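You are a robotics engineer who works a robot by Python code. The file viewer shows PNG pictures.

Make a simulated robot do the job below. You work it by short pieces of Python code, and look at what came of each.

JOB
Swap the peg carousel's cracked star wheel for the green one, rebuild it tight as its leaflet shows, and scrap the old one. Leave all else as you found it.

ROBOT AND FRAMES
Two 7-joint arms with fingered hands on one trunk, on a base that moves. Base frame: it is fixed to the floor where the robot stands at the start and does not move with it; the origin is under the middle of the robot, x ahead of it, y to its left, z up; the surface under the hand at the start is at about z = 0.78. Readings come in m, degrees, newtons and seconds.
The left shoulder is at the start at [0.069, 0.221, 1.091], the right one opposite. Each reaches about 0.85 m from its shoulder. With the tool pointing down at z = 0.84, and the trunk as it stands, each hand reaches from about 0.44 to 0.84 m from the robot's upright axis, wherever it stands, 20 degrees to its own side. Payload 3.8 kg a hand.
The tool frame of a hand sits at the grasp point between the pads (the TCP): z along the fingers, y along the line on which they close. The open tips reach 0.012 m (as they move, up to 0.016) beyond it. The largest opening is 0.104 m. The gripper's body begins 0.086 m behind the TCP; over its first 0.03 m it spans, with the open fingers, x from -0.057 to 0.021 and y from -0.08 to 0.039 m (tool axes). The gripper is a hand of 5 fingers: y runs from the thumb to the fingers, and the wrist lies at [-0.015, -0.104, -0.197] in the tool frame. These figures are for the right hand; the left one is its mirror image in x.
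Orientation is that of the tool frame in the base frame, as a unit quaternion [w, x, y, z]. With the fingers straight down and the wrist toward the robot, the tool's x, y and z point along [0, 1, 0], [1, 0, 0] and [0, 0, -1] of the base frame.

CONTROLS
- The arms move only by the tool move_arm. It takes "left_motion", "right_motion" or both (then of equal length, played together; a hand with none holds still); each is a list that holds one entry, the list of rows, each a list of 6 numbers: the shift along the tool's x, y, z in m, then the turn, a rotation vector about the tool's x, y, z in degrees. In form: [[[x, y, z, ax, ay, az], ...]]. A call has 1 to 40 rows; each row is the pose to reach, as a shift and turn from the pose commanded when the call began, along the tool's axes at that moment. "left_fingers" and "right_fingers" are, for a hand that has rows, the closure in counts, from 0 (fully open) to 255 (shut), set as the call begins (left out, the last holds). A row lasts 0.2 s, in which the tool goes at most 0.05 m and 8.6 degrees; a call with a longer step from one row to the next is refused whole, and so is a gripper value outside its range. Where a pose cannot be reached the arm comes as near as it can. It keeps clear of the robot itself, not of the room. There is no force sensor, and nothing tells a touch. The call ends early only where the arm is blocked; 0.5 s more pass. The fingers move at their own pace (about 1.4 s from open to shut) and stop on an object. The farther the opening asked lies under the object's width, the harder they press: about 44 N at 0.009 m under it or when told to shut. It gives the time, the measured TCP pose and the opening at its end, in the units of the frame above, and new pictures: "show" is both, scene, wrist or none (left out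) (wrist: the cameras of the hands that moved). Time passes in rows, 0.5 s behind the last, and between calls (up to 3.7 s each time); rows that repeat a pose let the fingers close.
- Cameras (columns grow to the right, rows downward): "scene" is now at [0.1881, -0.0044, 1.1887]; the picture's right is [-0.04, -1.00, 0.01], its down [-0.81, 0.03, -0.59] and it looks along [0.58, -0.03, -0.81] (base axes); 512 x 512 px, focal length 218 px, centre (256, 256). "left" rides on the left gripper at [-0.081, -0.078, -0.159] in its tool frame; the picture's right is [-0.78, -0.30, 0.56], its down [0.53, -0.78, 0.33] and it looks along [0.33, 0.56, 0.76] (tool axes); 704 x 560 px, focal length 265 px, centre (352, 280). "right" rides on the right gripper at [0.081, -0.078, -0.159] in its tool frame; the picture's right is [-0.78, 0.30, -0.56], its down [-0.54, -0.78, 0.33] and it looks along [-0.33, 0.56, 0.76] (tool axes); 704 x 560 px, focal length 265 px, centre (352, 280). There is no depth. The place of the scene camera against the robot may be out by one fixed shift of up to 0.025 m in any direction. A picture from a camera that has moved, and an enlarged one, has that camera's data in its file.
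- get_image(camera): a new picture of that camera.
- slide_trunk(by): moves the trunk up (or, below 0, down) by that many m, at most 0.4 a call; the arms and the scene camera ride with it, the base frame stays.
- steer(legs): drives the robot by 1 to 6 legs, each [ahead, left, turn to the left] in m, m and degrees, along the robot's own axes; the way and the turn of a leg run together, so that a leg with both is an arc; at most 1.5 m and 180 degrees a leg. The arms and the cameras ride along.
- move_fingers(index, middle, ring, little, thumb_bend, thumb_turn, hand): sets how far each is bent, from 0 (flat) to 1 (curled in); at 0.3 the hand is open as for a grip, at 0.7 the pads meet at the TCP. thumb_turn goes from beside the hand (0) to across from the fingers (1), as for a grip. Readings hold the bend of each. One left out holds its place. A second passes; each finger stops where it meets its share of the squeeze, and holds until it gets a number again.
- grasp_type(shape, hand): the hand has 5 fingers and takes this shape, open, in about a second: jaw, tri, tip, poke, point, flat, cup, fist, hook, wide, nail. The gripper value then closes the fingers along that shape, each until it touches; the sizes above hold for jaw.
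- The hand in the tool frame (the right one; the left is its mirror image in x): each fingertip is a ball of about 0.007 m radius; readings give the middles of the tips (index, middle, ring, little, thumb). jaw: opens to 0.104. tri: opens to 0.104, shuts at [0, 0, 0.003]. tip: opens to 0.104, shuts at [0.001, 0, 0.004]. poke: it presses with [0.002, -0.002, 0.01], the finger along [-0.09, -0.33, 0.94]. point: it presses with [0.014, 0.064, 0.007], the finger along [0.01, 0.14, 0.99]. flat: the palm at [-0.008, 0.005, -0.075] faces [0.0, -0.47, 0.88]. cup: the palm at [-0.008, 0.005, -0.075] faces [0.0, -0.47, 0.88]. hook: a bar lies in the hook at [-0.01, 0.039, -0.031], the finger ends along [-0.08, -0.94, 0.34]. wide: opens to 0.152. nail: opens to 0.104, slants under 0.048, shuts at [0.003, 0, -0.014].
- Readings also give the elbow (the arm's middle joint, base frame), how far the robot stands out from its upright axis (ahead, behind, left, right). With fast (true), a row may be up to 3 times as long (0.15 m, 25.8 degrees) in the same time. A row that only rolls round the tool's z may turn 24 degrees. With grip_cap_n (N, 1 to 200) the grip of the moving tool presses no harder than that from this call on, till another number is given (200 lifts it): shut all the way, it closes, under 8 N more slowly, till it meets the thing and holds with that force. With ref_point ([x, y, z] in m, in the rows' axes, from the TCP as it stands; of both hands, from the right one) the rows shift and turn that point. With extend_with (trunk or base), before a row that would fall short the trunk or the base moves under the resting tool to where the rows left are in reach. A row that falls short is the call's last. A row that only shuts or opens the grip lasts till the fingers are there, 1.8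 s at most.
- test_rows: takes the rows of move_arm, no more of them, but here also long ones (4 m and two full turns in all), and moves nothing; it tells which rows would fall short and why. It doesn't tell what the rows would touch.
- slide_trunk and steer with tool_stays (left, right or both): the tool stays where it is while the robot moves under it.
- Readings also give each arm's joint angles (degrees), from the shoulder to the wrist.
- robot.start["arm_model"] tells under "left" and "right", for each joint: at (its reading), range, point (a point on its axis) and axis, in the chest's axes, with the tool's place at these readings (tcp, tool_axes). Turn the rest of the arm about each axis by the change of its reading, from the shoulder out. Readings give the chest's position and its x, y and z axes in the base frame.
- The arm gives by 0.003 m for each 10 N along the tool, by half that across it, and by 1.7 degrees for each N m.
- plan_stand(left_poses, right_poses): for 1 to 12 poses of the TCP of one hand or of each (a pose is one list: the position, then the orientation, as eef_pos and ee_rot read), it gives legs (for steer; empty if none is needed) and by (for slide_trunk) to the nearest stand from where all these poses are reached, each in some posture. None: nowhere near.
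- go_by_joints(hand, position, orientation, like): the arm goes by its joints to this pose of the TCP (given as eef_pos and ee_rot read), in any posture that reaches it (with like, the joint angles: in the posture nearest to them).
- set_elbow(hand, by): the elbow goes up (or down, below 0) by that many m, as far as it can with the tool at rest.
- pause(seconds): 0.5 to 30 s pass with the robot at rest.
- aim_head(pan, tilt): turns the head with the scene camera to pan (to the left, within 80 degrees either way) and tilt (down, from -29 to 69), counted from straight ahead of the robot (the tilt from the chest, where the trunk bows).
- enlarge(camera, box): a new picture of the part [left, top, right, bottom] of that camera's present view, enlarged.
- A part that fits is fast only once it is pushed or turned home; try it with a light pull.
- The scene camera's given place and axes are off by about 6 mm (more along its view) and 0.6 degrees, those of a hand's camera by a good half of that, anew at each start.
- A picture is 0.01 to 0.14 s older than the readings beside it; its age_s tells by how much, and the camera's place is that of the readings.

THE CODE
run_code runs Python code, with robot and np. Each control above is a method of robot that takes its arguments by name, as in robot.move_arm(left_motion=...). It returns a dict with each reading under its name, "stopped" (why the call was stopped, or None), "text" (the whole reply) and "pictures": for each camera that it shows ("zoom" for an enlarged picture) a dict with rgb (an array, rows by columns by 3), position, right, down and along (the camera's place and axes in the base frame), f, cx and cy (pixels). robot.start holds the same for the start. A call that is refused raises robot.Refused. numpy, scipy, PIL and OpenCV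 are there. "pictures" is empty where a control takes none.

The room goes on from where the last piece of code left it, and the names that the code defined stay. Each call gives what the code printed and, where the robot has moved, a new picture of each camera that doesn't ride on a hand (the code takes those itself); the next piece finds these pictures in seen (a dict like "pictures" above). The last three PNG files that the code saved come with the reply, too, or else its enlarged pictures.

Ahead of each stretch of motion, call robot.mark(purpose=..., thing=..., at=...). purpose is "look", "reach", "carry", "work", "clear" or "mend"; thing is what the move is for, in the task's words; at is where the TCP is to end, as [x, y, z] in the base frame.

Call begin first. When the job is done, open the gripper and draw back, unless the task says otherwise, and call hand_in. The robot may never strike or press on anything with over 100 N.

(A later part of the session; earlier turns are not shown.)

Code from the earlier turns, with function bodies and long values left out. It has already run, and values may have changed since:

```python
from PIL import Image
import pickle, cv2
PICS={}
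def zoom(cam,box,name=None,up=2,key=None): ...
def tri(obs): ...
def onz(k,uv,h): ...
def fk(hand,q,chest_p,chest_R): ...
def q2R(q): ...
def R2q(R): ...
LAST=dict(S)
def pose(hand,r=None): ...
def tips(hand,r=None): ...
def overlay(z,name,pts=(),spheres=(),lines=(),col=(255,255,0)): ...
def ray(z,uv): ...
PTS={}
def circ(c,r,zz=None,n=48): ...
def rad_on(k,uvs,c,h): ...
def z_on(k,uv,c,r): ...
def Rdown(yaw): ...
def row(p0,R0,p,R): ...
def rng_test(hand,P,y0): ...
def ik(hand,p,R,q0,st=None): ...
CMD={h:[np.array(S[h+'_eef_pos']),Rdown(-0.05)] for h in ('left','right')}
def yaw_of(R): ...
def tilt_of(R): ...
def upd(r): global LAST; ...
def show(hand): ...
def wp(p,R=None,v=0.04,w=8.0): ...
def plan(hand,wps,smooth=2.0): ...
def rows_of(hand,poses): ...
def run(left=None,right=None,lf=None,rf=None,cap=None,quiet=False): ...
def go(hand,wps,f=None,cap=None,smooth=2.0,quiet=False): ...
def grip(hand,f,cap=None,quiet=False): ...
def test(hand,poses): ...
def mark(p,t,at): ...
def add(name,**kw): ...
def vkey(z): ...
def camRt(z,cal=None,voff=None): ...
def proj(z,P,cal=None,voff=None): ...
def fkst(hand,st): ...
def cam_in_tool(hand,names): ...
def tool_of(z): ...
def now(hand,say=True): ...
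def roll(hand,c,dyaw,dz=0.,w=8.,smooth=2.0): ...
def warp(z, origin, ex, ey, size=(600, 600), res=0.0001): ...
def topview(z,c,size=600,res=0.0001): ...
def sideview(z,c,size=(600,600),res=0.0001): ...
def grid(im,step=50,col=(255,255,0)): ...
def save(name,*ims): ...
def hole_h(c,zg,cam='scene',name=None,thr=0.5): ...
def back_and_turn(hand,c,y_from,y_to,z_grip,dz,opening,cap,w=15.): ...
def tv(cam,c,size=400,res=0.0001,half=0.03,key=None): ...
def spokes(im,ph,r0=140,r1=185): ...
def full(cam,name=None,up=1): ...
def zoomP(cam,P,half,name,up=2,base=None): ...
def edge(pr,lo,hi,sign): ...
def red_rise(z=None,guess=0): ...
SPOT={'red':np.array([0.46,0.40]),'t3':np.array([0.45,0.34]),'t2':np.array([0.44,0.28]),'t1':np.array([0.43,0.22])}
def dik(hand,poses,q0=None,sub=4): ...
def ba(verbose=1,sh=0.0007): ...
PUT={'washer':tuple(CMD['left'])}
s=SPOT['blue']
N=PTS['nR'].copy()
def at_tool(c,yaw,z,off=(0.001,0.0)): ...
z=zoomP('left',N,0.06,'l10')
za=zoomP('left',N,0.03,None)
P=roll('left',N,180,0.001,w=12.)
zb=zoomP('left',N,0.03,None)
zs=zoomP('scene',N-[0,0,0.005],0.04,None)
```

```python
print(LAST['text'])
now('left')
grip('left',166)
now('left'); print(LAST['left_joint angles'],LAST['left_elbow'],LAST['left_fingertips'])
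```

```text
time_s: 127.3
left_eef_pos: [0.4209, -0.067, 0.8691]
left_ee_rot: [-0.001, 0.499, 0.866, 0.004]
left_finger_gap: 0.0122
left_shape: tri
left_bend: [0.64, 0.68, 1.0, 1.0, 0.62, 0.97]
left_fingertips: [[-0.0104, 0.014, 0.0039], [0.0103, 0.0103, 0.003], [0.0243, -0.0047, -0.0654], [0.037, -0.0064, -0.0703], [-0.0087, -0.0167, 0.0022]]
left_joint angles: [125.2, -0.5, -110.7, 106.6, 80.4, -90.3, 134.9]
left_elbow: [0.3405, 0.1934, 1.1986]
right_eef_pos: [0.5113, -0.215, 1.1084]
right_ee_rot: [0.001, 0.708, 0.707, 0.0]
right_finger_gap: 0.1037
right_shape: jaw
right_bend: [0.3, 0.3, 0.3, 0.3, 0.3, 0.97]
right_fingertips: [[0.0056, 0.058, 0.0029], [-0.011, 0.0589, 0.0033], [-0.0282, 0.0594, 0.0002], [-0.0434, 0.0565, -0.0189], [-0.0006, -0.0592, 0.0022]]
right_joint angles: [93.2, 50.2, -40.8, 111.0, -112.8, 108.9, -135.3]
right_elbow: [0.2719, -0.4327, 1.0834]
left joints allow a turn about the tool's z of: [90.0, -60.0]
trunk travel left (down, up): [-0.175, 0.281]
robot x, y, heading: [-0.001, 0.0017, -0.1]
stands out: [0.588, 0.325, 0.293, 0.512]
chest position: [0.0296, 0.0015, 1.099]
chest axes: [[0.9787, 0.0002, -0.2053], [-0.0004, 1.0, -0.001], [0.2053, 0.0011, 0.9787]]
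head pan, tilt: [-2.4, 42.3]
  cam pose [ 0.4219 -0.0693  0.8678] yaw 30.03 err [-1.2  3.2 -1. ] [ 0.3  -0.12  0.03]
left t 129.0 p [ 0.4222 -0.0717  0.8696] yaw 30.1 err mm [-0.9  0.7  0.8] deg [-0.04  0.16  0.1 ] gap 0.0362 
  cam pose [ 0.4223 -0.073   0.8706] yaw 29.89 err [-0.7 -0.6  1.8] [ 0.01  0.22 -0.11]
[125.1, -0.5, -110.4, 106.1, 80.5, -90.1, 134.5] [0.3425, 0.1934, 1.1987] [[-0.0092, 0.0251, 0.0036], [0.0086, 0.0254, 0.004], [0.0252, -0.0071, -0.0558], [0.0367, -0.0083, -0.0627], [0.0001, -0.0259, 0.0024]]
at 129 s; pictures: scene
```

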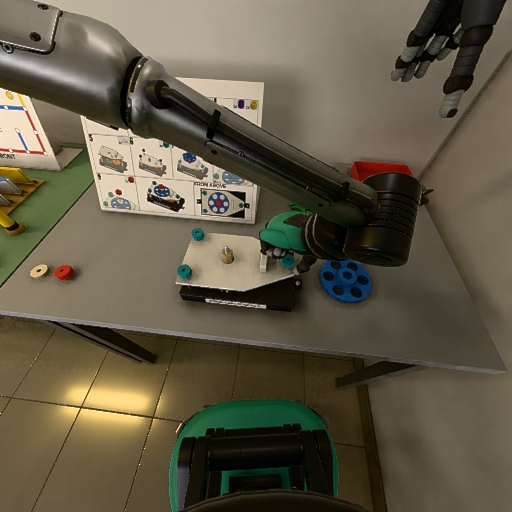

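```python
def cnt(gap): return int(round((0.104-gap)/0.000408))
def stroke(c,y_from,y_to,z_grip,dz,opening,closing,cap,w=15.,off=(0.0005,0.0),wb=20.):
    h='left'; p0,R0=CMD[h]; y0=yaw_of(R0)
    P=roll(h,c,y_from-y0,z_grip-p0[2],w=wb,smooth=2)
    d=at_tool(c,y_from,z_grip,off)-P[-1][0]
    P=[(p+d*(i+1)/len(P),R) for i,(p,R) in enumerate(P)]
    first=[] if LAST['left_finger_gap']>0.104-opening*0.000408-0.002 else [(p0,R0)]
    run(left=first+P,lf=opening,quiet=True)
    run(left=[tuple(CMD[h])]+roll(h,c,y_to-y_from,dz,w=w),lf=closing,cap=cap,quiet=True)
def teal_top(N,guess,z=None):
    z=z or zoomP('scene',N+[0,0,guess-0.005],0.04,None)
    im=sideview(z,N-[0,0,0.01],(400,800)).astype('f4')
    pr=im[:,192:208].mean(1); g=int(guess*1e4)
    e1=edge(pr[:,1],215-g,290-g,-1)
    return (258-e1)*1e-4,grid(im.astype('u1'))
print(teal_top(N,0,PICS['s4'])[0],teal_top(N,0.0005,zs)[0])
NST=1; ims=[]
for i in range(3):
    stroke(N,-150,30,0.8678+NST*0.0005,0.002,166,210,15); NST+=1
    r2,im=teal_top(N,NST*0.0005); ims.append(im[:700,50:350]); print(NST,round(r2*1000,2),LAST['time_s'],LAST['left_finger_gap'],np.array(LAST['left_fingertips'])[[0,1,4],:2].ravel(),((pose('left')[0]-CMD['left'][0])*1000).round(1))
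    if abs(r2-NST*0.0005)>0.0009: break
save('a',*ims)
```

```text
-0.0002 0.0001
2 0.8 136.4 0.0188 [-0.0089  0.0151  0.0092  0.0172 -0.0002 -0.017 ] [-0.6 -0.3  0.6]
3 0.2 144.7 0.0198 [-0.008   0.0163  0.0097  0.0168 -0.0001 -0.0189] [ 1.3 -0.7  0.1]
at 145 s; pictures: scene, a.png
```

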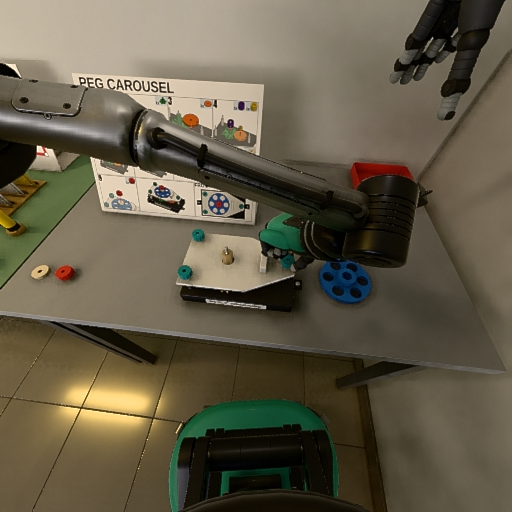

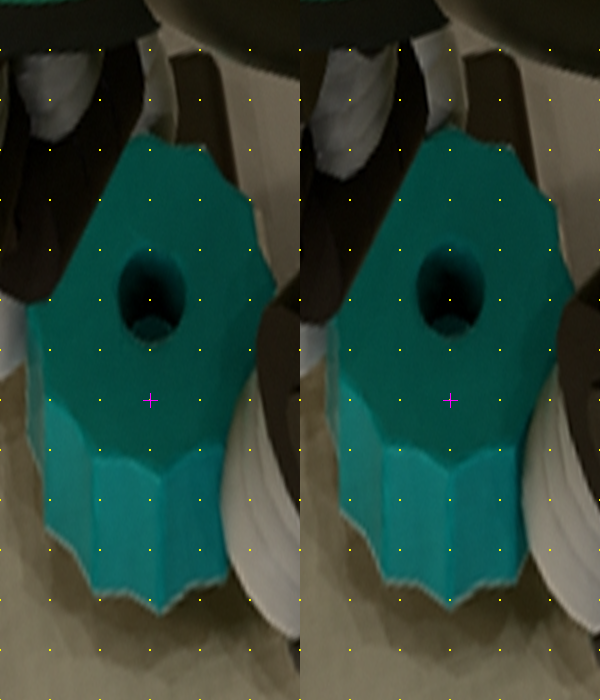

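```python
def teal_ext(N,guess,z=None):
    z=z or zoomP('scene',N+[0,0,guess-0.005],0.04,None)
    im=sideview(z,N-[0,0,0.01],(400,800)); f=cv2.GaussianBlur(im,(0,0),1.5).astype('f4')
    m=((f[...,1]-f[...,0])>22)&(f[...,2]>0.75*f[...,1])
    n,lab,stt,cen=cv2.connectedComponentsWithStats(m.astype('u1'))
    i=1+np.argmax(np.bincount(lab[350:600,120:280].ravel(),minlength=n)[1:])
    rows_=np.where((lab[:,140:260]==i).sum(1)>3)[0]
    return int(rows_.min()),int(rows_.max()),grid(im)
t0_,b0_,_=teal_ext(N,0,PICS['s4']); print(t0_,b0_,teal_ext(N,0,zs)[:2],teal_ext(N,0.0015)[:2])
ims=[]
for i in range(7):
    stroke(N,-150,30,0.8678+NST*0.0005,0.0025,166,212,15); NST+=1
    t,b,im=teal_ext(N,NST*0.0005); r2=(b0_-b)*1e-4; ims.append(im[:700,100:300]); print(NST,(t0_-t)/10,(b0_-b)/10,LAST['time_s'],LAST['left_finger_gap'],np.array(LAST['left_fingertips'])[[0,1,4],:2].ravel(),((pose('left')[0]-CMD['left'][0])*1000).round(1))
    if abs(r2-NST*0.0005)>0.001 or NST>=9: break
save('a',*ims)
```

```text
144 622 (141, 621) (127, 607)
4 2.0 1.8 152.8 0.0187 [-0.0084  0.0153  0.0088  0.0163 -0.0002 -0.0176] [-0.1  0.1 -0.9]
5 2.4 2.6 160.9 0.0186 [-0.0091  0.0147  0.0089  0.0165 -0.0001 -0.0165] [0.6 0.3 0.8]
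6 3.1 3.2 169.2 0.0198 [-0.0086  0.0162  0.0091  0.0164  0.0002 -0.0175] [ 1.1  0.2 -0.2]
7 3.5 3.8 177.3 0.0188 [-0.009   0.0148  0.0086  0.0163  0.0006 -0.0175] [-0.5  1.1 -1.4]
8 3.9 4.0 185.6 0.0198 [-0.0079  0.0166  0.0093  0.0171 -0.0002 -0.0173] [1.  0.8 0.1]
9 6.5 7.7 193.7 0.0211 [-0.0088  0.016   0.0091  0.0149 -0.0005 -0.0164] [-1.1 -0.7  1.5]
at 194 s; pictures: scene, a.png
```

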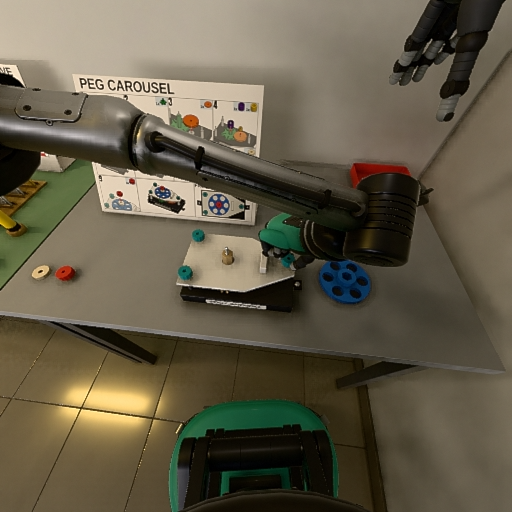

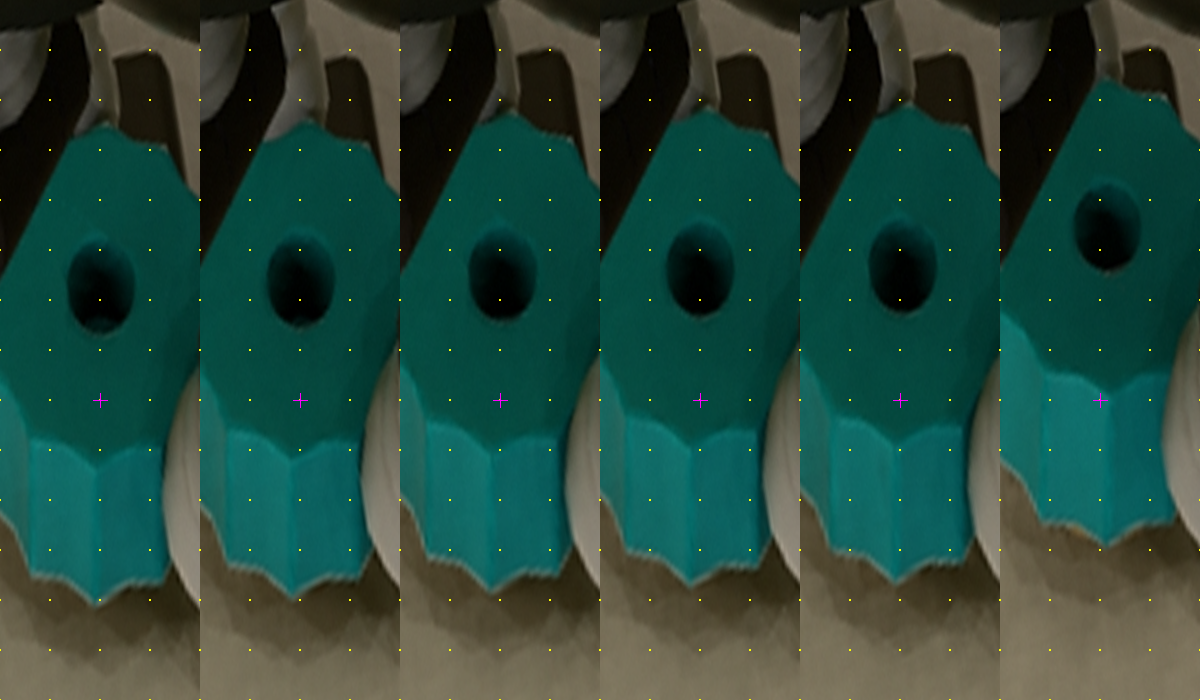

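```python
s=SPOT['t3']; p0=CMD['left'][0].copy()
mark('carry','right teal nut',[s[0],s[1],0.797])
go('left',[wp(p0+[0,0,0.02],None,v=0.008)],smooth=1.5)
za=zoomP('left',CMD['left'][0],0.03,None); zs=zoomP('scene',N+[0,0,0.008],0.04,'s12')
save('a',za['rgb'])
```

```text
left t 194.8 p [ 0.4237 -0.0725  0.8966] yaw 29.7 err mm [ 0.9 -0.5  2.3] deg [-0.11 -0.2  -0.26] gap 0.0211
at 195 s; pictures: scene, s12.png, a.png
```

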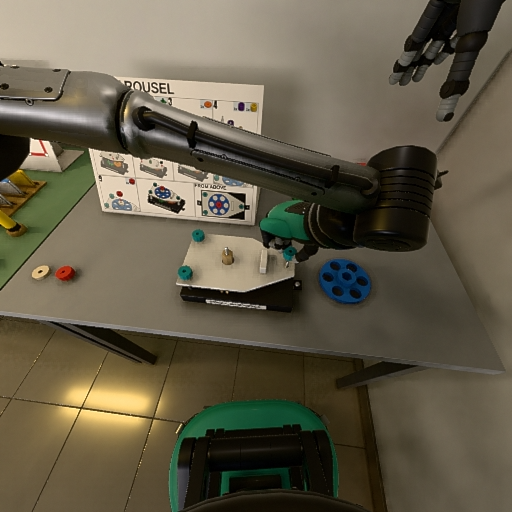

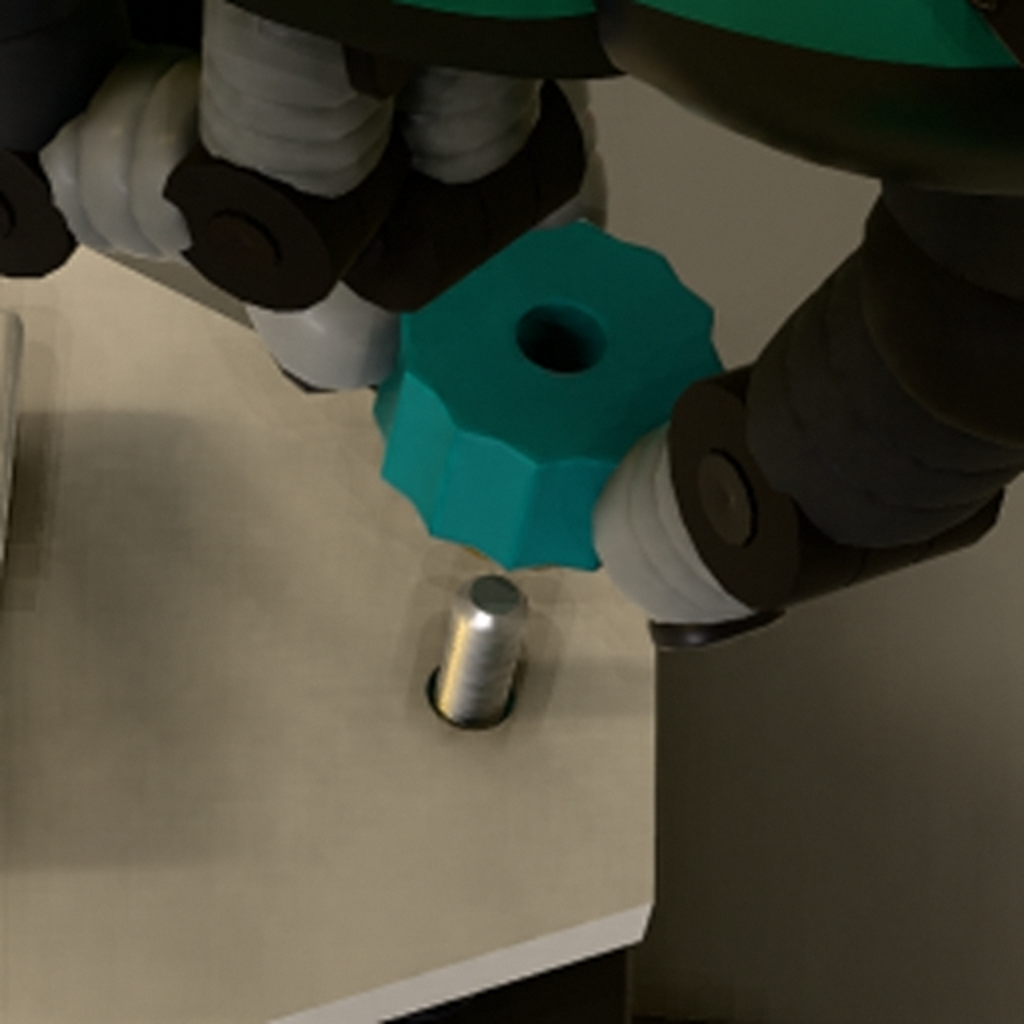

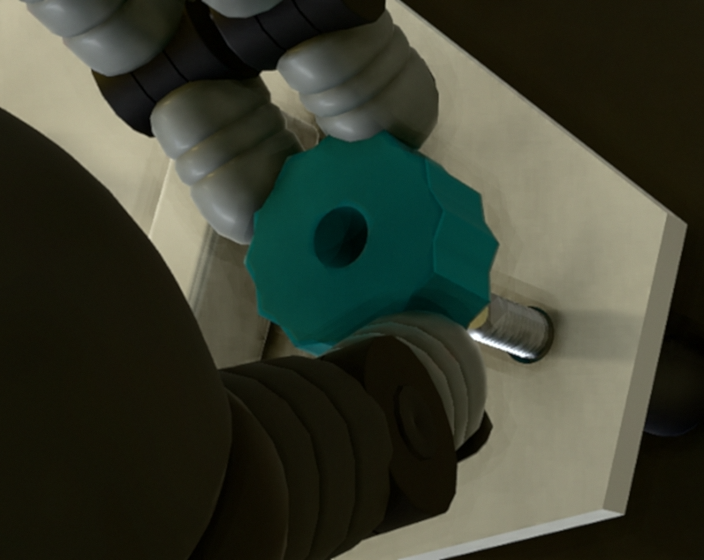

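```python
add('s12',stR=(495,594)); PICS['l11']=za
P=plan('left',[wp([0.427,-0.04,0.93],22),wp([0.445,0.2,0.925],-10),wp([s[0],s[1]-0.01,0.87],-20),wp([s[0],s[1],0.83],-20,v=0.025),wp([s[0],s[1],0.803],-20,v=0.012),wp([s[0],s[1],0.7965],-20,v=0.004)])
test('left',P)
run(left=P); print(LAST['left_joint angles'])
z=zoomP('scene',[s[0],s[1],0.79],0.05,None)
save('a',grid(sideview(z,[s[0],s[1],0.8],(800,700))))
z=zoomP('left',[s[0],s[1],0.795],0.03,'b',up=1)
```

```text
every row is in reach
left t 198.9 p [0.4487 0.3402 0.7973] yaw -19.7 err mm [-1.3  0.2  0.8] deg [-0.16  0.03  0.3 ] gap 0.0212 
[109.0, 96.8, -113.6, 123.7, 72.0, -40.2, 12.9]
at 199 s; pictures: scene, a.png, b.png
```

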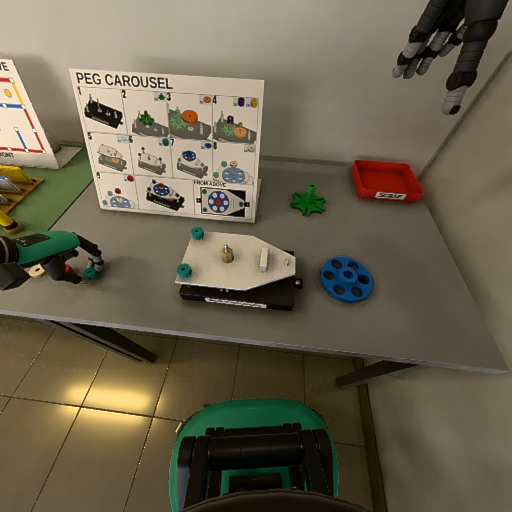

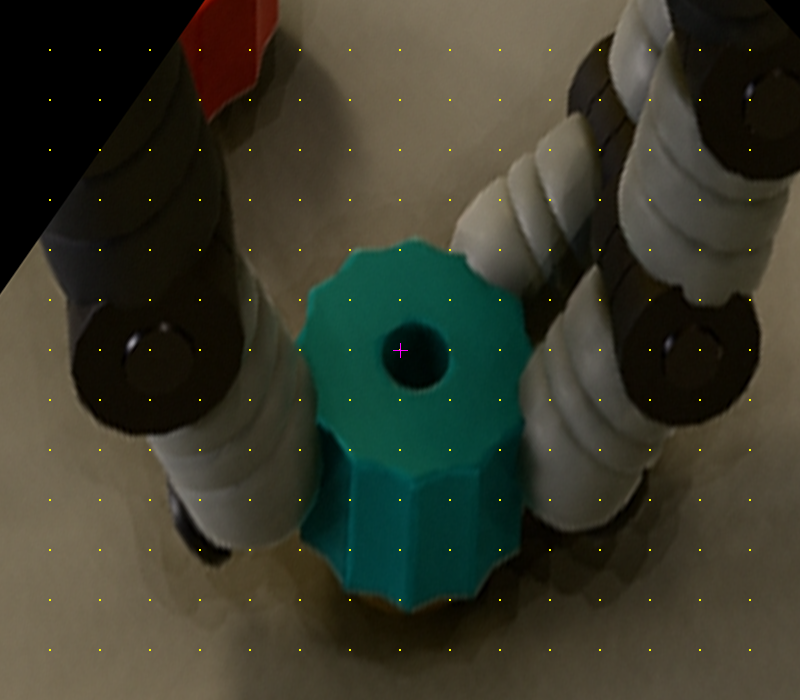

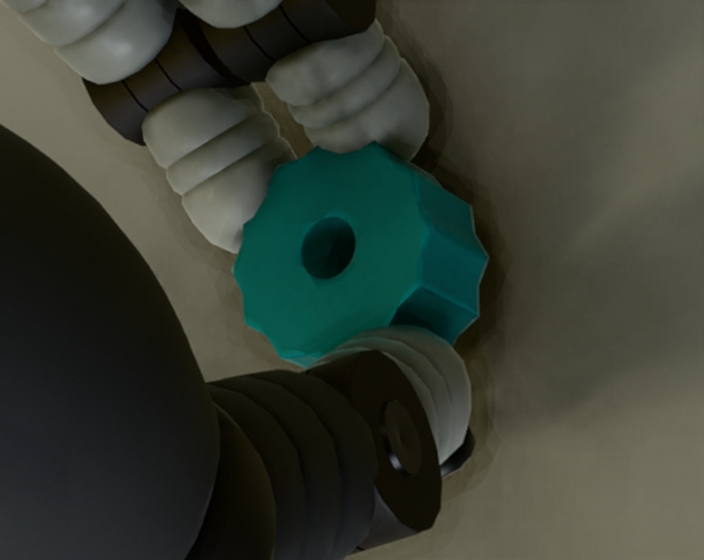

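```python
PUT['t3']=tuple(CMD['left'])
mark('clear','right teal nut',[s[0],s[1],0.84])
grip('left',166,quiet=True)
N=PTS['nBL'].copy()
mark('reach','back left teal nut',at_tool(N,-150,0.8678,(0.0005,0)))
P=plan('left',[wp([s[0],s[1],0.835],-20,v=0.02),wp([0.475,0.22,0.91],-85),wp(at_tool(N,-150,0.905,(0.0005,0)),-150),wp(at_tool(N,-150,0.8678,(0.0005,0)),-150,v=0.012)])
test('left',P+[(p,R) for p,R in []][:0]) if len(P)<=40 else print(len(P))
run(left=P); print(LAST['left_joint angles'])
z=zoomP('left',N,0.04,'l12',up=1); overlay(z,'l12',pts=[N],lines=[circ(N,0.012)])
z=zoomP('scene',[s[0],s[1],0.79],0.05,None); PICS['s_t3']=z
save('a',grid(sideview(z,[s[0],s[1],0.8],(500,600))))
test('left',roll('left',N,180,0.001,w=12.))
```

```text
every row is in reach
left t 205.6 p [0.496  0.105  0.8671] yaw -149.8 err mm [ 0.6  0.  -0.7] deg [0.06 0.1  0.16] gap 0.0371 
[107.4, 30.4, -102.8, 74.2, 132.7, -93.5, -108.6]
every row is in reach
at 206 s; pictures: scene, l12.png, a.png
```

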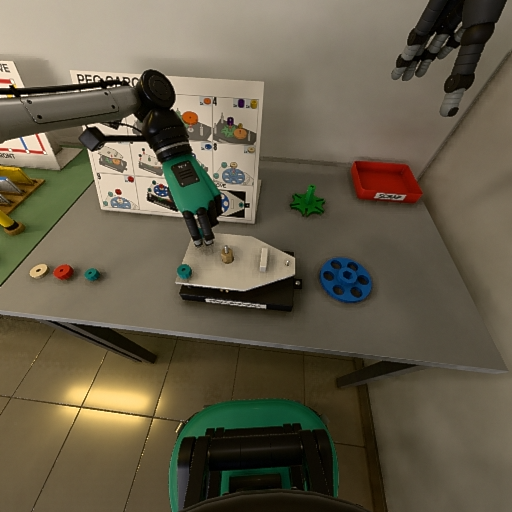

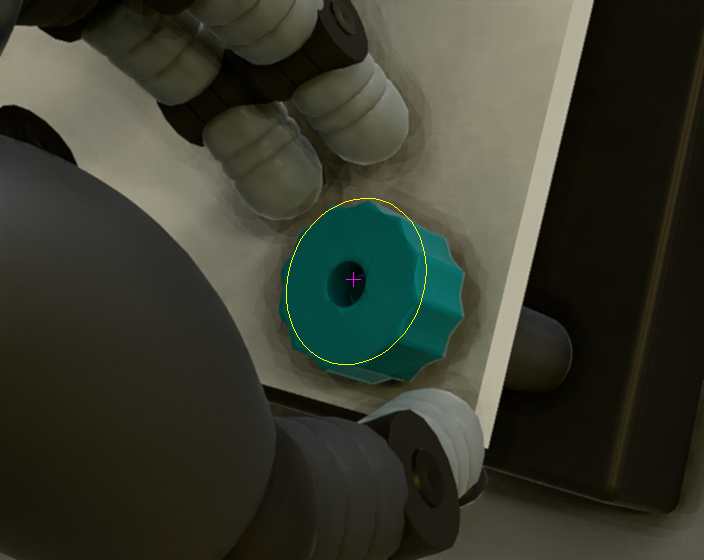

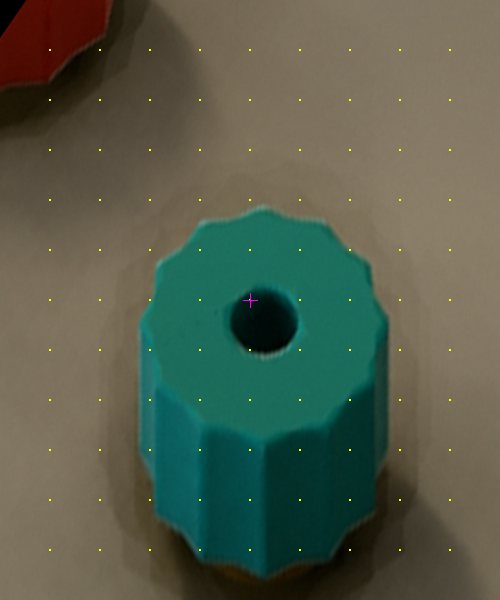

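```python
add('l12',nBL=(346,284))
def inhand(half=0.025):
    # fixed box of the hand camera round the TCP
    h=half*265.3/0.195; u,v=374,320
    z=zoom('left',[u-h*704/560,v-h,u+h*704/560,v+h],None,1); z['st']=LAST; z['cmd']=tuple(CMD['left']); return z
def first_stroke(N,label):
    mark('work',label,at_tool(N,30,0.874))
    grip('left',218,cap=24,quiet=True)
    za=inhand()
    run(left=roll('left',N,165,0.001,w=13.)); print(LAST['left_joint angles'],LAST['left_fingertips'])
    zb=inhand()
    save('a',za['rgb'],zb['rgb'])
first_stroke(N,'back left teal nut')
```

```text
left t 210.7 p [0.4967 0.1041 0.8701] yaw 15.3 err mm [0.9 0.  1.3] deg [-0.18  0.14  0.27] gap 0.0183 
[127.0, 39.3, -119.2, 123.3, 61.4, -74.8, 104.8] [[-0.0078, 0.0142, 0.0035], [0.0086, 0.0152, 0.0038], [0.0241, -0.004, -0.0648], [0.0371, -0.0045, -0.0709], [0.0, -0.0174, 0.0022]]
at 211 s; pictures: scene, a.png
```

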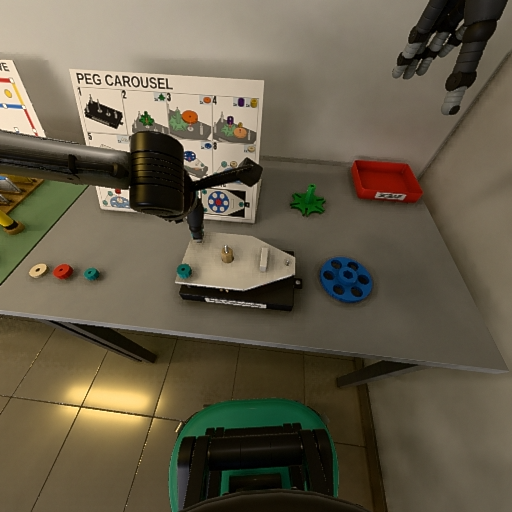

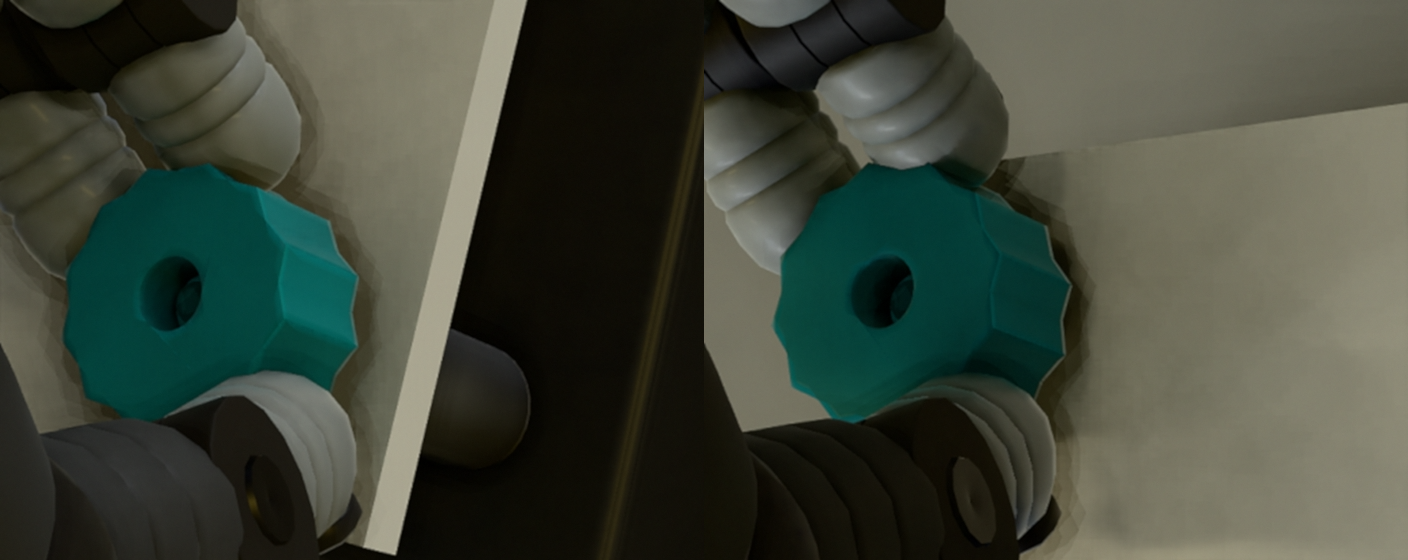

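```python
def unscrew(N,k0=1,k1=9,y0=-150,y1=30):
    ims=[]
    for k in range(k0,k1):
        stroke(N,y0,y1,0.8678+k*0.0005,0.0007 if k<k1-1 else 0.003,166,213,15)
        z=inhand(); ims.append(z['rgb'][120:460,40:400]); print(k+1,LAST['time_s'],LAST['left_finger_gap'],((pose('left')[0]-CMD['left'][0])*1000).round(1),LAST['left_joint angles'])
    while len(ims)%4: ims.append(ims[0]*0)
    Image.fromarray(np.concatenate([np.concatenate(ims[i:i+4],1) for i in range(0,len(ims),4)],0)).save('a.png')
unscrew(N)
```

```text
2 218.5 0.0185 [ 0.2 -0.1  0. ] [122.3, 35.0, -114.1, 119.6, 64.0, -86.6, 116.5]
3 227.1 0.019 [ 0.1 -1.2  0.7] [117.0, 36.5, -109.6, 119.2, 61.5, -89.5, 114.5]
4 235.5 0.0185 [ 0.8 -0.5  0.1] [116.4, 36.9, -108.5, 119.5, 61.1, -90.4, 114.3]
5 243.8 0.0177 [2.3 0.5 0.7] [118.1, 36.5, -110.3, 119.6, 61.7, -89.1, 115.1]
6 251.9 0.019 [0.9 1.4 1.2] [117.7, 36.7, -109.3, 119.7, 61.8, -90.0, 114.6]
7 260.2 0.0188 [ 0.4 -0.1 -0.4] [119.4, 35.9, -111.6, 119.4, 62.6, -88.2, 115.5]
8 268.2 0.0181 [0.8 1.2 1. ] [117.2, 36.7, -109.9, 119.4, 61.3, -89.1, 114.8]
9 276.5 0.0189 [ 0.4  0.7 -0.5] [118.1, 36.9, -109.1, 119.8, 62.0, -90.0, 114.6]
at 277 s; pictures: scene, a.png
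```

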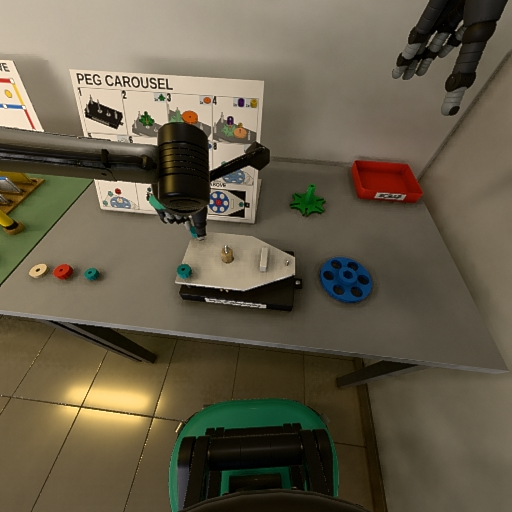

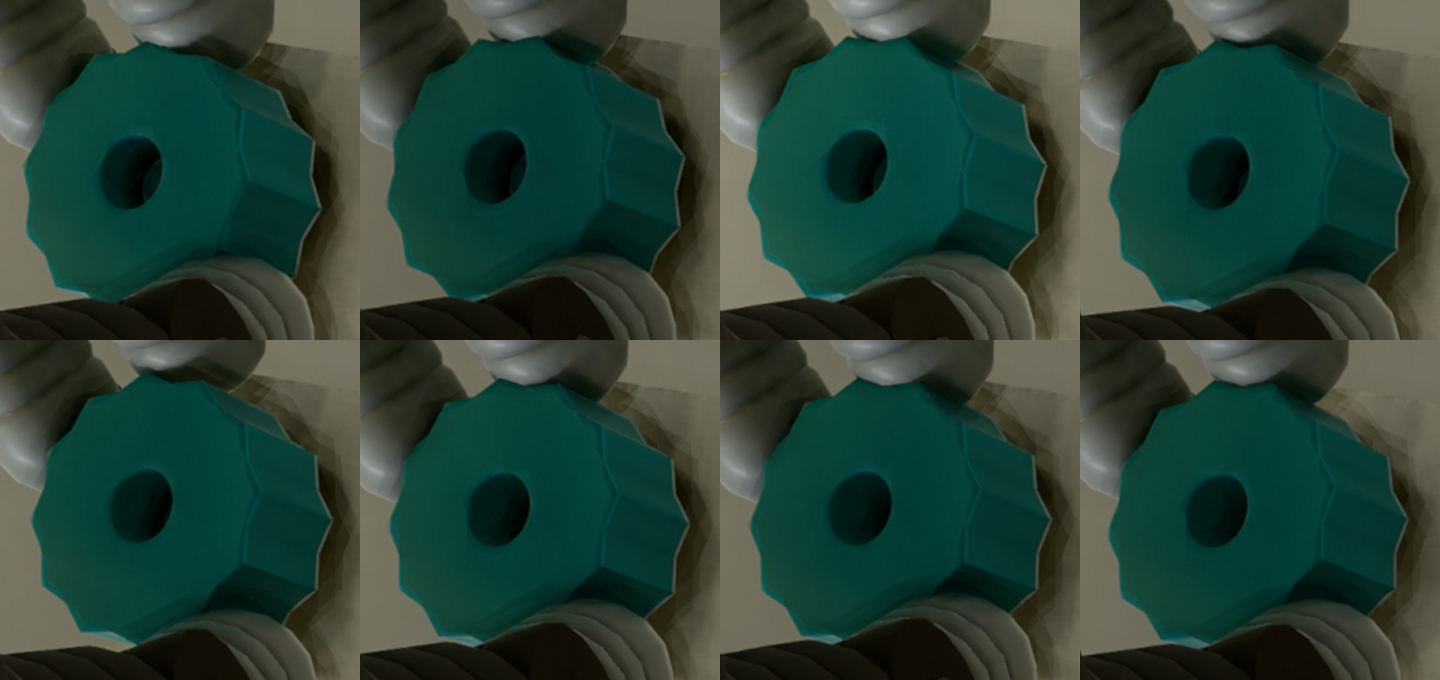

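```python
def lift_check(N):
    za=zoomP('scene',N,0.04,None); ha=inhand(0.035)
    p0=CMD['left'][0].copy()
    go('left',[wp(p0+[0,0,0.004],None,v=0.002)],smooth=1)
    zb=zoomP('scene',N,0.04,None); hb=inhand(0.035)
    save('a',grid(sideview(za,N-[0,0,0.005],(500,700))),grid(sideview(zb,N-[0,0,0.005],(500,700))))
    save('b',ha['rgb'],hb['rgb'])
s=SPOT['t2']
mark('carry','back left teal nut',[s[0],s[1],0.796])
lift_check(N)
```

```text
left t 277.6 p [0.4961 0.1033 0.8795] yaw 30.0 err mm [ 0.2 -0.8  0.7] deg [-0.11 -0.2  -0.  ] gap 0.0173
at 278 s; pictures: scene, a.png, b.png
```

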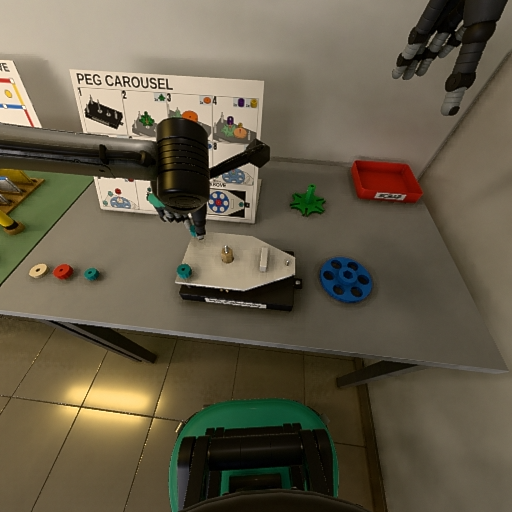

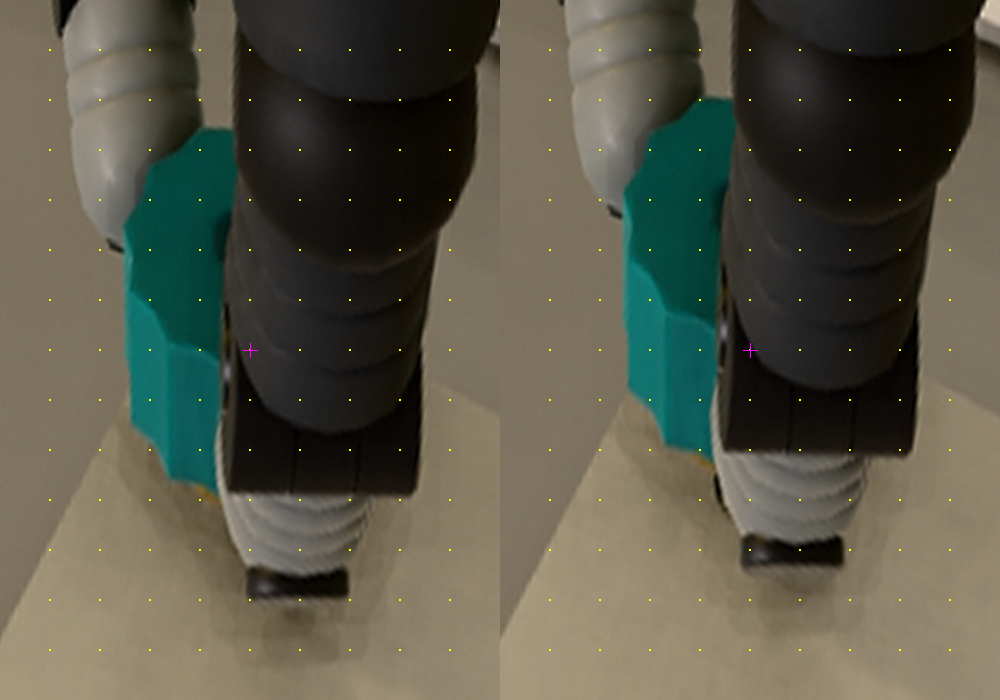

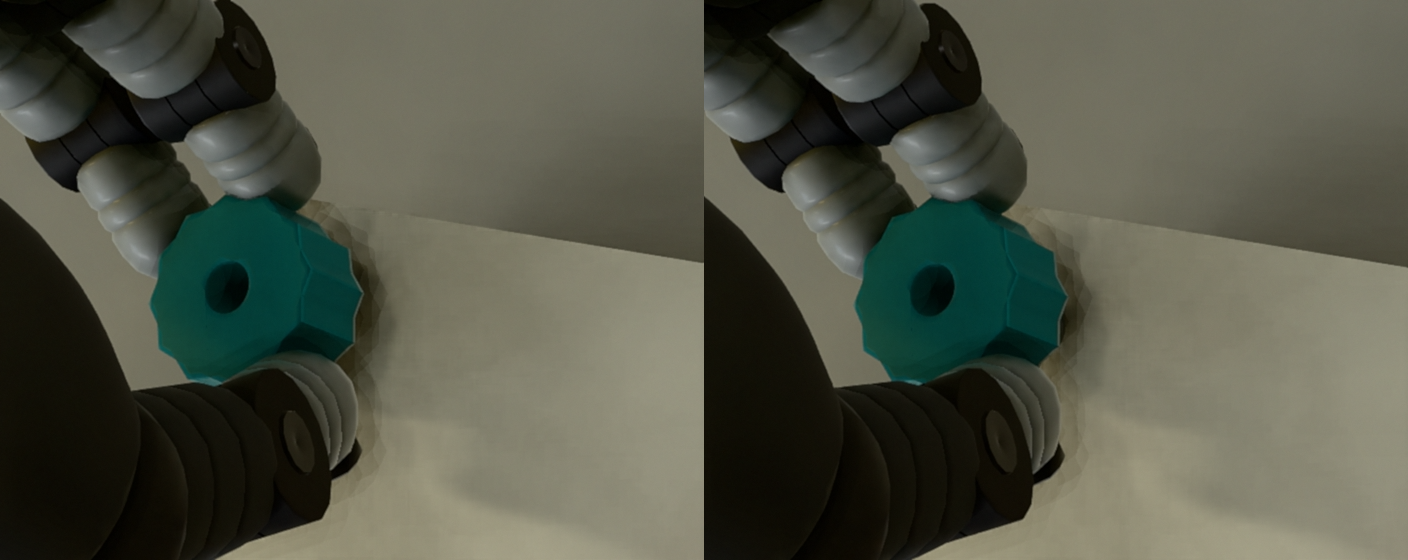

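```python
def park_nut(key,label,z_put=0.7955):
    s=SPOT[key]; p0=CMD['left'][0].copy()
    mid=np.array([(p0[0]+s[0])/2,(p0[1]+s[1])/2+0.01,0.90])
    P=plan('left',[wp([p0[0],p0[1],0.899],None,v=0.009),wp(mid,5),wp([s[0],s[1],0.85],-20,v=0.03),wp([s[0],s[1],0.803],-20,v=0.018),wp([s[0],s[1],z_put],-20,v=0.004)])
    run(left=P); print(LAST['left_joint angles'])
    z=zoomP('scene',[s[0],s[1],0.79],0.05,None)
    PUT[key]=tuple(CMD['left'])
    return grid(sideview(z,[s[0],s[1],0.8],(700,700)))
save('a',park_nut('t2','back left teal nut'))
save('b',inhand()['rgb'])
```

```text
left t 281.3 p [0.4406 0.2794 0.7975] yaw -20.0 err mm [ 0.6 -0.6  2. ] deg [0.   0.   0.05] gap 0.0184 
[111.8, 91.4, -119.3, 130.5, 58.3, -42.0, 31.2]
at 281 s; pictures: scene, a.png, b.png
```

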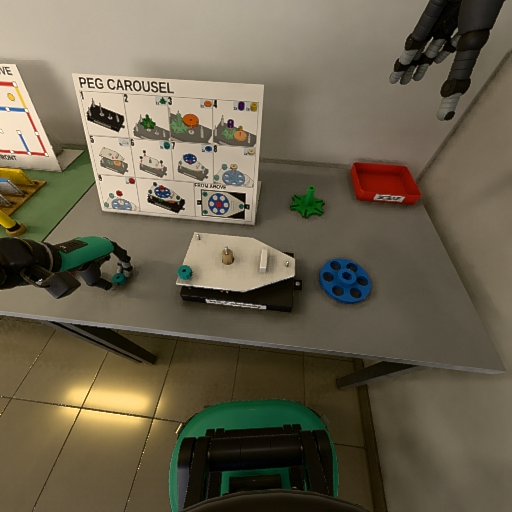

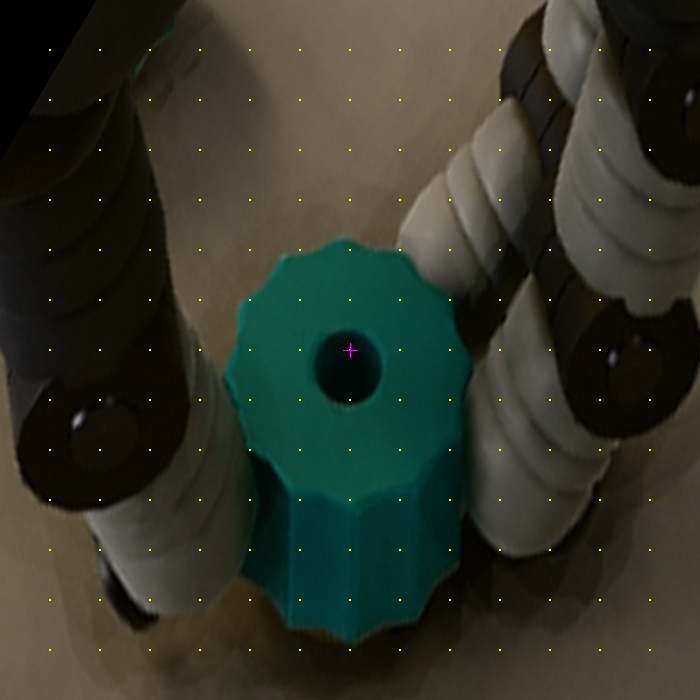

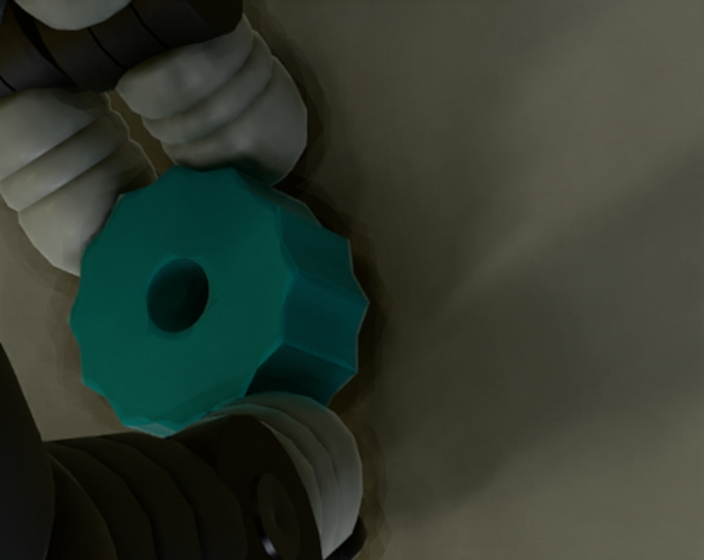

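```python
mark('clear','back left teal nut',[s[0],s[1],0.84])
grip('left',166,quiet=True)
N=PTS['nFL'].copy()
mark('reach','front left teal nut',at_tool(N,-150,0.8678,(0.0005,0)))
P=plan('left',[wp([s[0],s[1],0.835],-20,v=0.02),wp([0.425,0.20,0.905],-85),wp(at_tool(N,-150,0.905,(0.0005,0)),-150),wp(at_tool(N,-150,0.8678,(0.0005,0)),-150,v=0.012)])
test('left',P)
run(left=P); print(LAST['left_joint angles'])
z=zoomP('left',N,0.04,'l13',up=1); overlay(z,'l13',pts=[N],lines=[circ(N,0.012)])
z=zoomP('scene',[s[0],s[1],0.79],0.05,None); PICS['s_t2']=z
save('a',grid(sideview(z,[s[0],s[1],0.8],(500,600))))
P=roll('left',N,180,0.001,w=12.); test('left',P)
print([o[0].round(0).tolist() for o in dik('left',P)][8:])
```

```text
every row is in reach
left t 287.9 p [0.4061 0.1206 0.8687] yaw -149.8 err mm [-0.5  1.7  0.9] deg [0.02 0.26 0.16] gap 0.0353 
[113.2, 44.5, -107.5, 101.2, 133.2, -84.4, -100.5]
every row is in reach
[[134.0, 69.0, -128.0, 136.0, 83.0, -40.0, 14.0], [134.0, 68.0, -128.0, 140.0, 70.0, -44.0, 37.0], [132.0, 66.0, -125.0, 143.0, 60.0, -52.0, 57.0], [130.0, 63.0, -123.0, 144.0, 54.0, -60.0, 74.0], [127.0, 58.0, -120.0, 144.0, 53.0, -70.0, 89.0], [126.0, 52.0, -117.0, 144.0, 54.0, -79.0, 102.0], [124.0, 47.0, -115.0, 141.0, 58.0, -88.0, 115.0], [123.0, 43.0, -113.0, 139.0, 62.0, -93.0, 123.0], [122.0, 42.0, -113.0, 138.0, 63.0, -95.0, 126.0]]
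at 288 s; pictures: scene, l13.png, a.png
```

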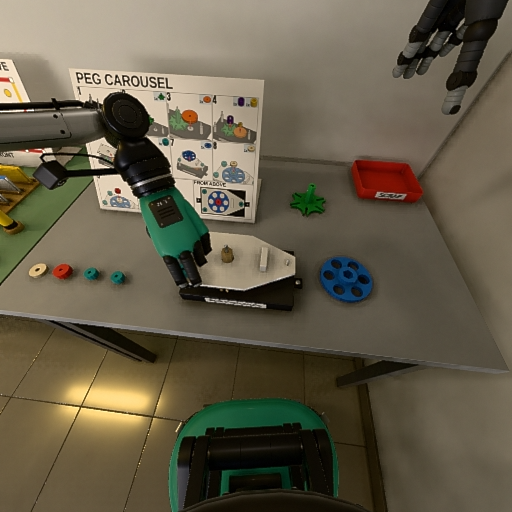

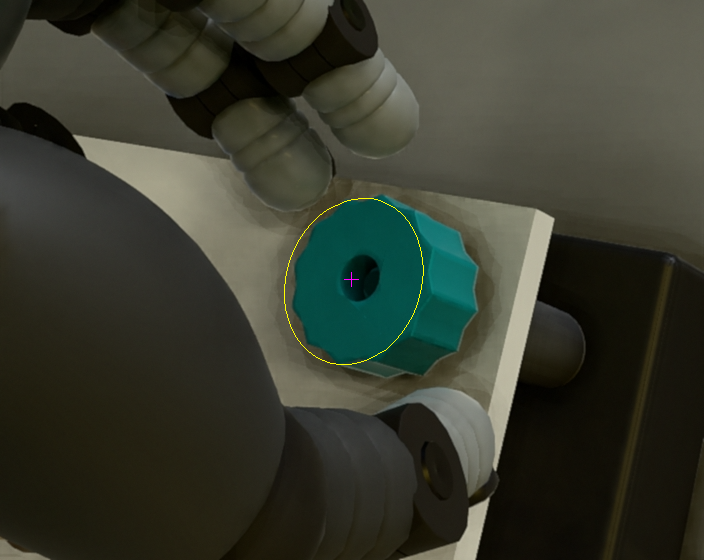

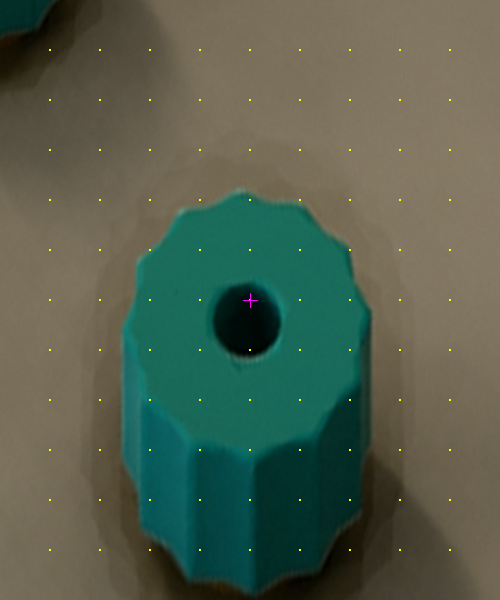

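```python
add('l13',nFL=(361,277))
P=roll('left',N,-60,0,w=12.); test('left',P)
for (p,R),o in zip(P,dik('left',P)): print(round(yaw_of(R)),o[0].round(0),o[1].round(2),o[2].round(2),round(o[3],4))
P=roll('left',N,180,0,w=10.)
for (p,R),o in list(zip(P,dik('left',P)))[10:]: print(round(yaw_of(R)),o[0].round(1),round(o[3],4))
```

```text
every row is in reach
-153 [ 113.   44. -107.  101.  133.  -86. -103.] [0.3  0.4  1.12] [0.51 0.15 1.07] 0.0
-162 [ 113.   41. -107.   99.  132.  -90. -109.] [0.31 0.39 1.12] [0.51 0.14 1.07] 0.0
-174 [ 112.   37. -107.   97.  130.  -96. -117.] [0.32 0.37 1.13] [0.51 0.11 1.07] 0.0
174 [ 112.   34. -107.   96.  127. -100. -126.] [0.33 0.36 1.13] [0.51 0.09 1.07] 0.0
162 [ 113.   31. -106.   97.  124. -104. -134.] [0.33 0.35 1.13] [0.5  0.07 1.07] 0.0
153 [ 113.   29. -107.   97.  121. -107. -140.] [0.33 0.34 1.13] [0.49 0.06 1.07] 0.0
150 [ 113.   29. -107.   98.  120. -108. -142.] [0.34 0.34 1.13] [0.49 0.05 1.07] 0.0
-50 [ 132.7   69.  -126.7  137.4   78.1  -41.7   22. ] 0.0
-40 [ 132.2   68.3 -126.   140.3   67.5  -45.9   40.3] 0.0
-30 [ 130.7   66.6 -124.2  142.5   59.7  -52.    56.5] 0.0
-20 [ 129.    63.7 -122.2  143.9   54.8  -59.3   71. ] 0.0
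-10 [ 127.4   59.5 -120.1  144.    52.9  -66.9   83.9] 0.0024
0 [ 126.1   55.2 -118.3  144.    53.1  -74.8   95.9] 0.0007
10 [ 124.9   50.5 -116.3  142.9   55.3  -82.1  106.8] 0.0
20 [ 123.6   45.8 -114.5  140.8   58.8  -88.7  116.9] 0.0
27 [ 122.7   42.7 -113.2  138.9   62.   -93.1  124. ] 0.0
30 [ 122.3   41.6 -112.8  138.1   63.2  -94.5  126.4] 0.0
at 288 s; pictures: scene
```

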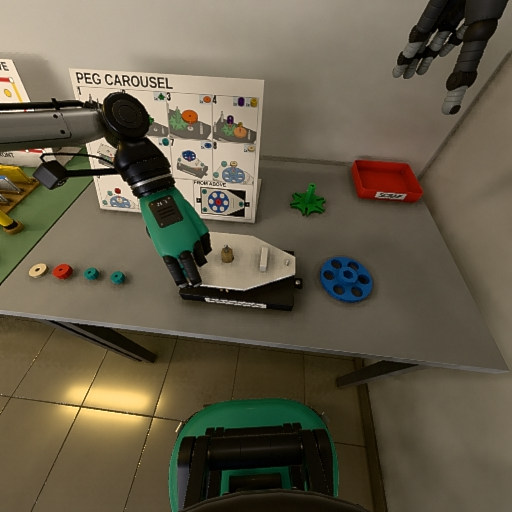

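```python
mark('work','front left teal nut',at_tool(N,-27,0.874))
grip('left',218,cap=24,quiet=True)
za=inhand()
run(left=roll('left',N,123,0.0007,w=13.)); print(LAST['left_joint angles'],LAST['left_fingertips'])
zb=inhand()
save('b',za['rgb'],zb['rgb'])
unscrew(N,1,4+0,-205,-27) if False else None
def unscrew(N,k0=1,k1=9,y0=-150,y1=30,pull=True,zoff=0.):
    ims=[]
    for k in range(k0,k1):
        stroke(N,y0,y1,0.8678+k*0.0005+zoff,0.003 if (k==k1-1 and pull) else 0.0007,166,213,15)
        z=inhand(); ims.append(z['rgb'][120:460,40:400]); print(k+1,LAST['time_s'],LAST['left_finger_gap'],((pose('left')[0]-CMD['left'][0])*1000).round(1),LAST['left_joint angles'])
    while len(ims)%4: ims.append(ims[0]*0)
    Image.fromarray(np.concatenate([np.concatenate(ims[i:i+4],1) for i in range(0,len(ims),4)],0)).save('a.png')
unscrew(N,1,3,-205,-27,pull=False)
```

```text
left t 292.5 p [0.4078 0.118  0.8677] yaw -26.9 err mm [ 1.2 -0.  -0.8] deg [ 0.08 -0.35  0.09] gap 0.0174 
[125.3, 66.4, -119.6, 142.7, 56.7, -55.4, 60.4] [[-0.008, 0.0139, 0.0028], [0.009, 0.0146, 0.0038], [0.0248, -0.0052, -0.0662], [0.0375, -0.0068, -0.0704], [-0.0001, -0.0177, 0.0029]]
2 300.6 0.0182 [0.4 0.5 1.7] [126.2, 66.5, -120.0, 142.6, 57.8, -55.4, 60.3]
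3 308.9 0.019 [ 0.6 -0.5  1.6] [128.9, 66.2, -122.3, 142.8, 58.2, -54.2, 60.8]
at 309 s; pictures: scene, b.png, a.png
```

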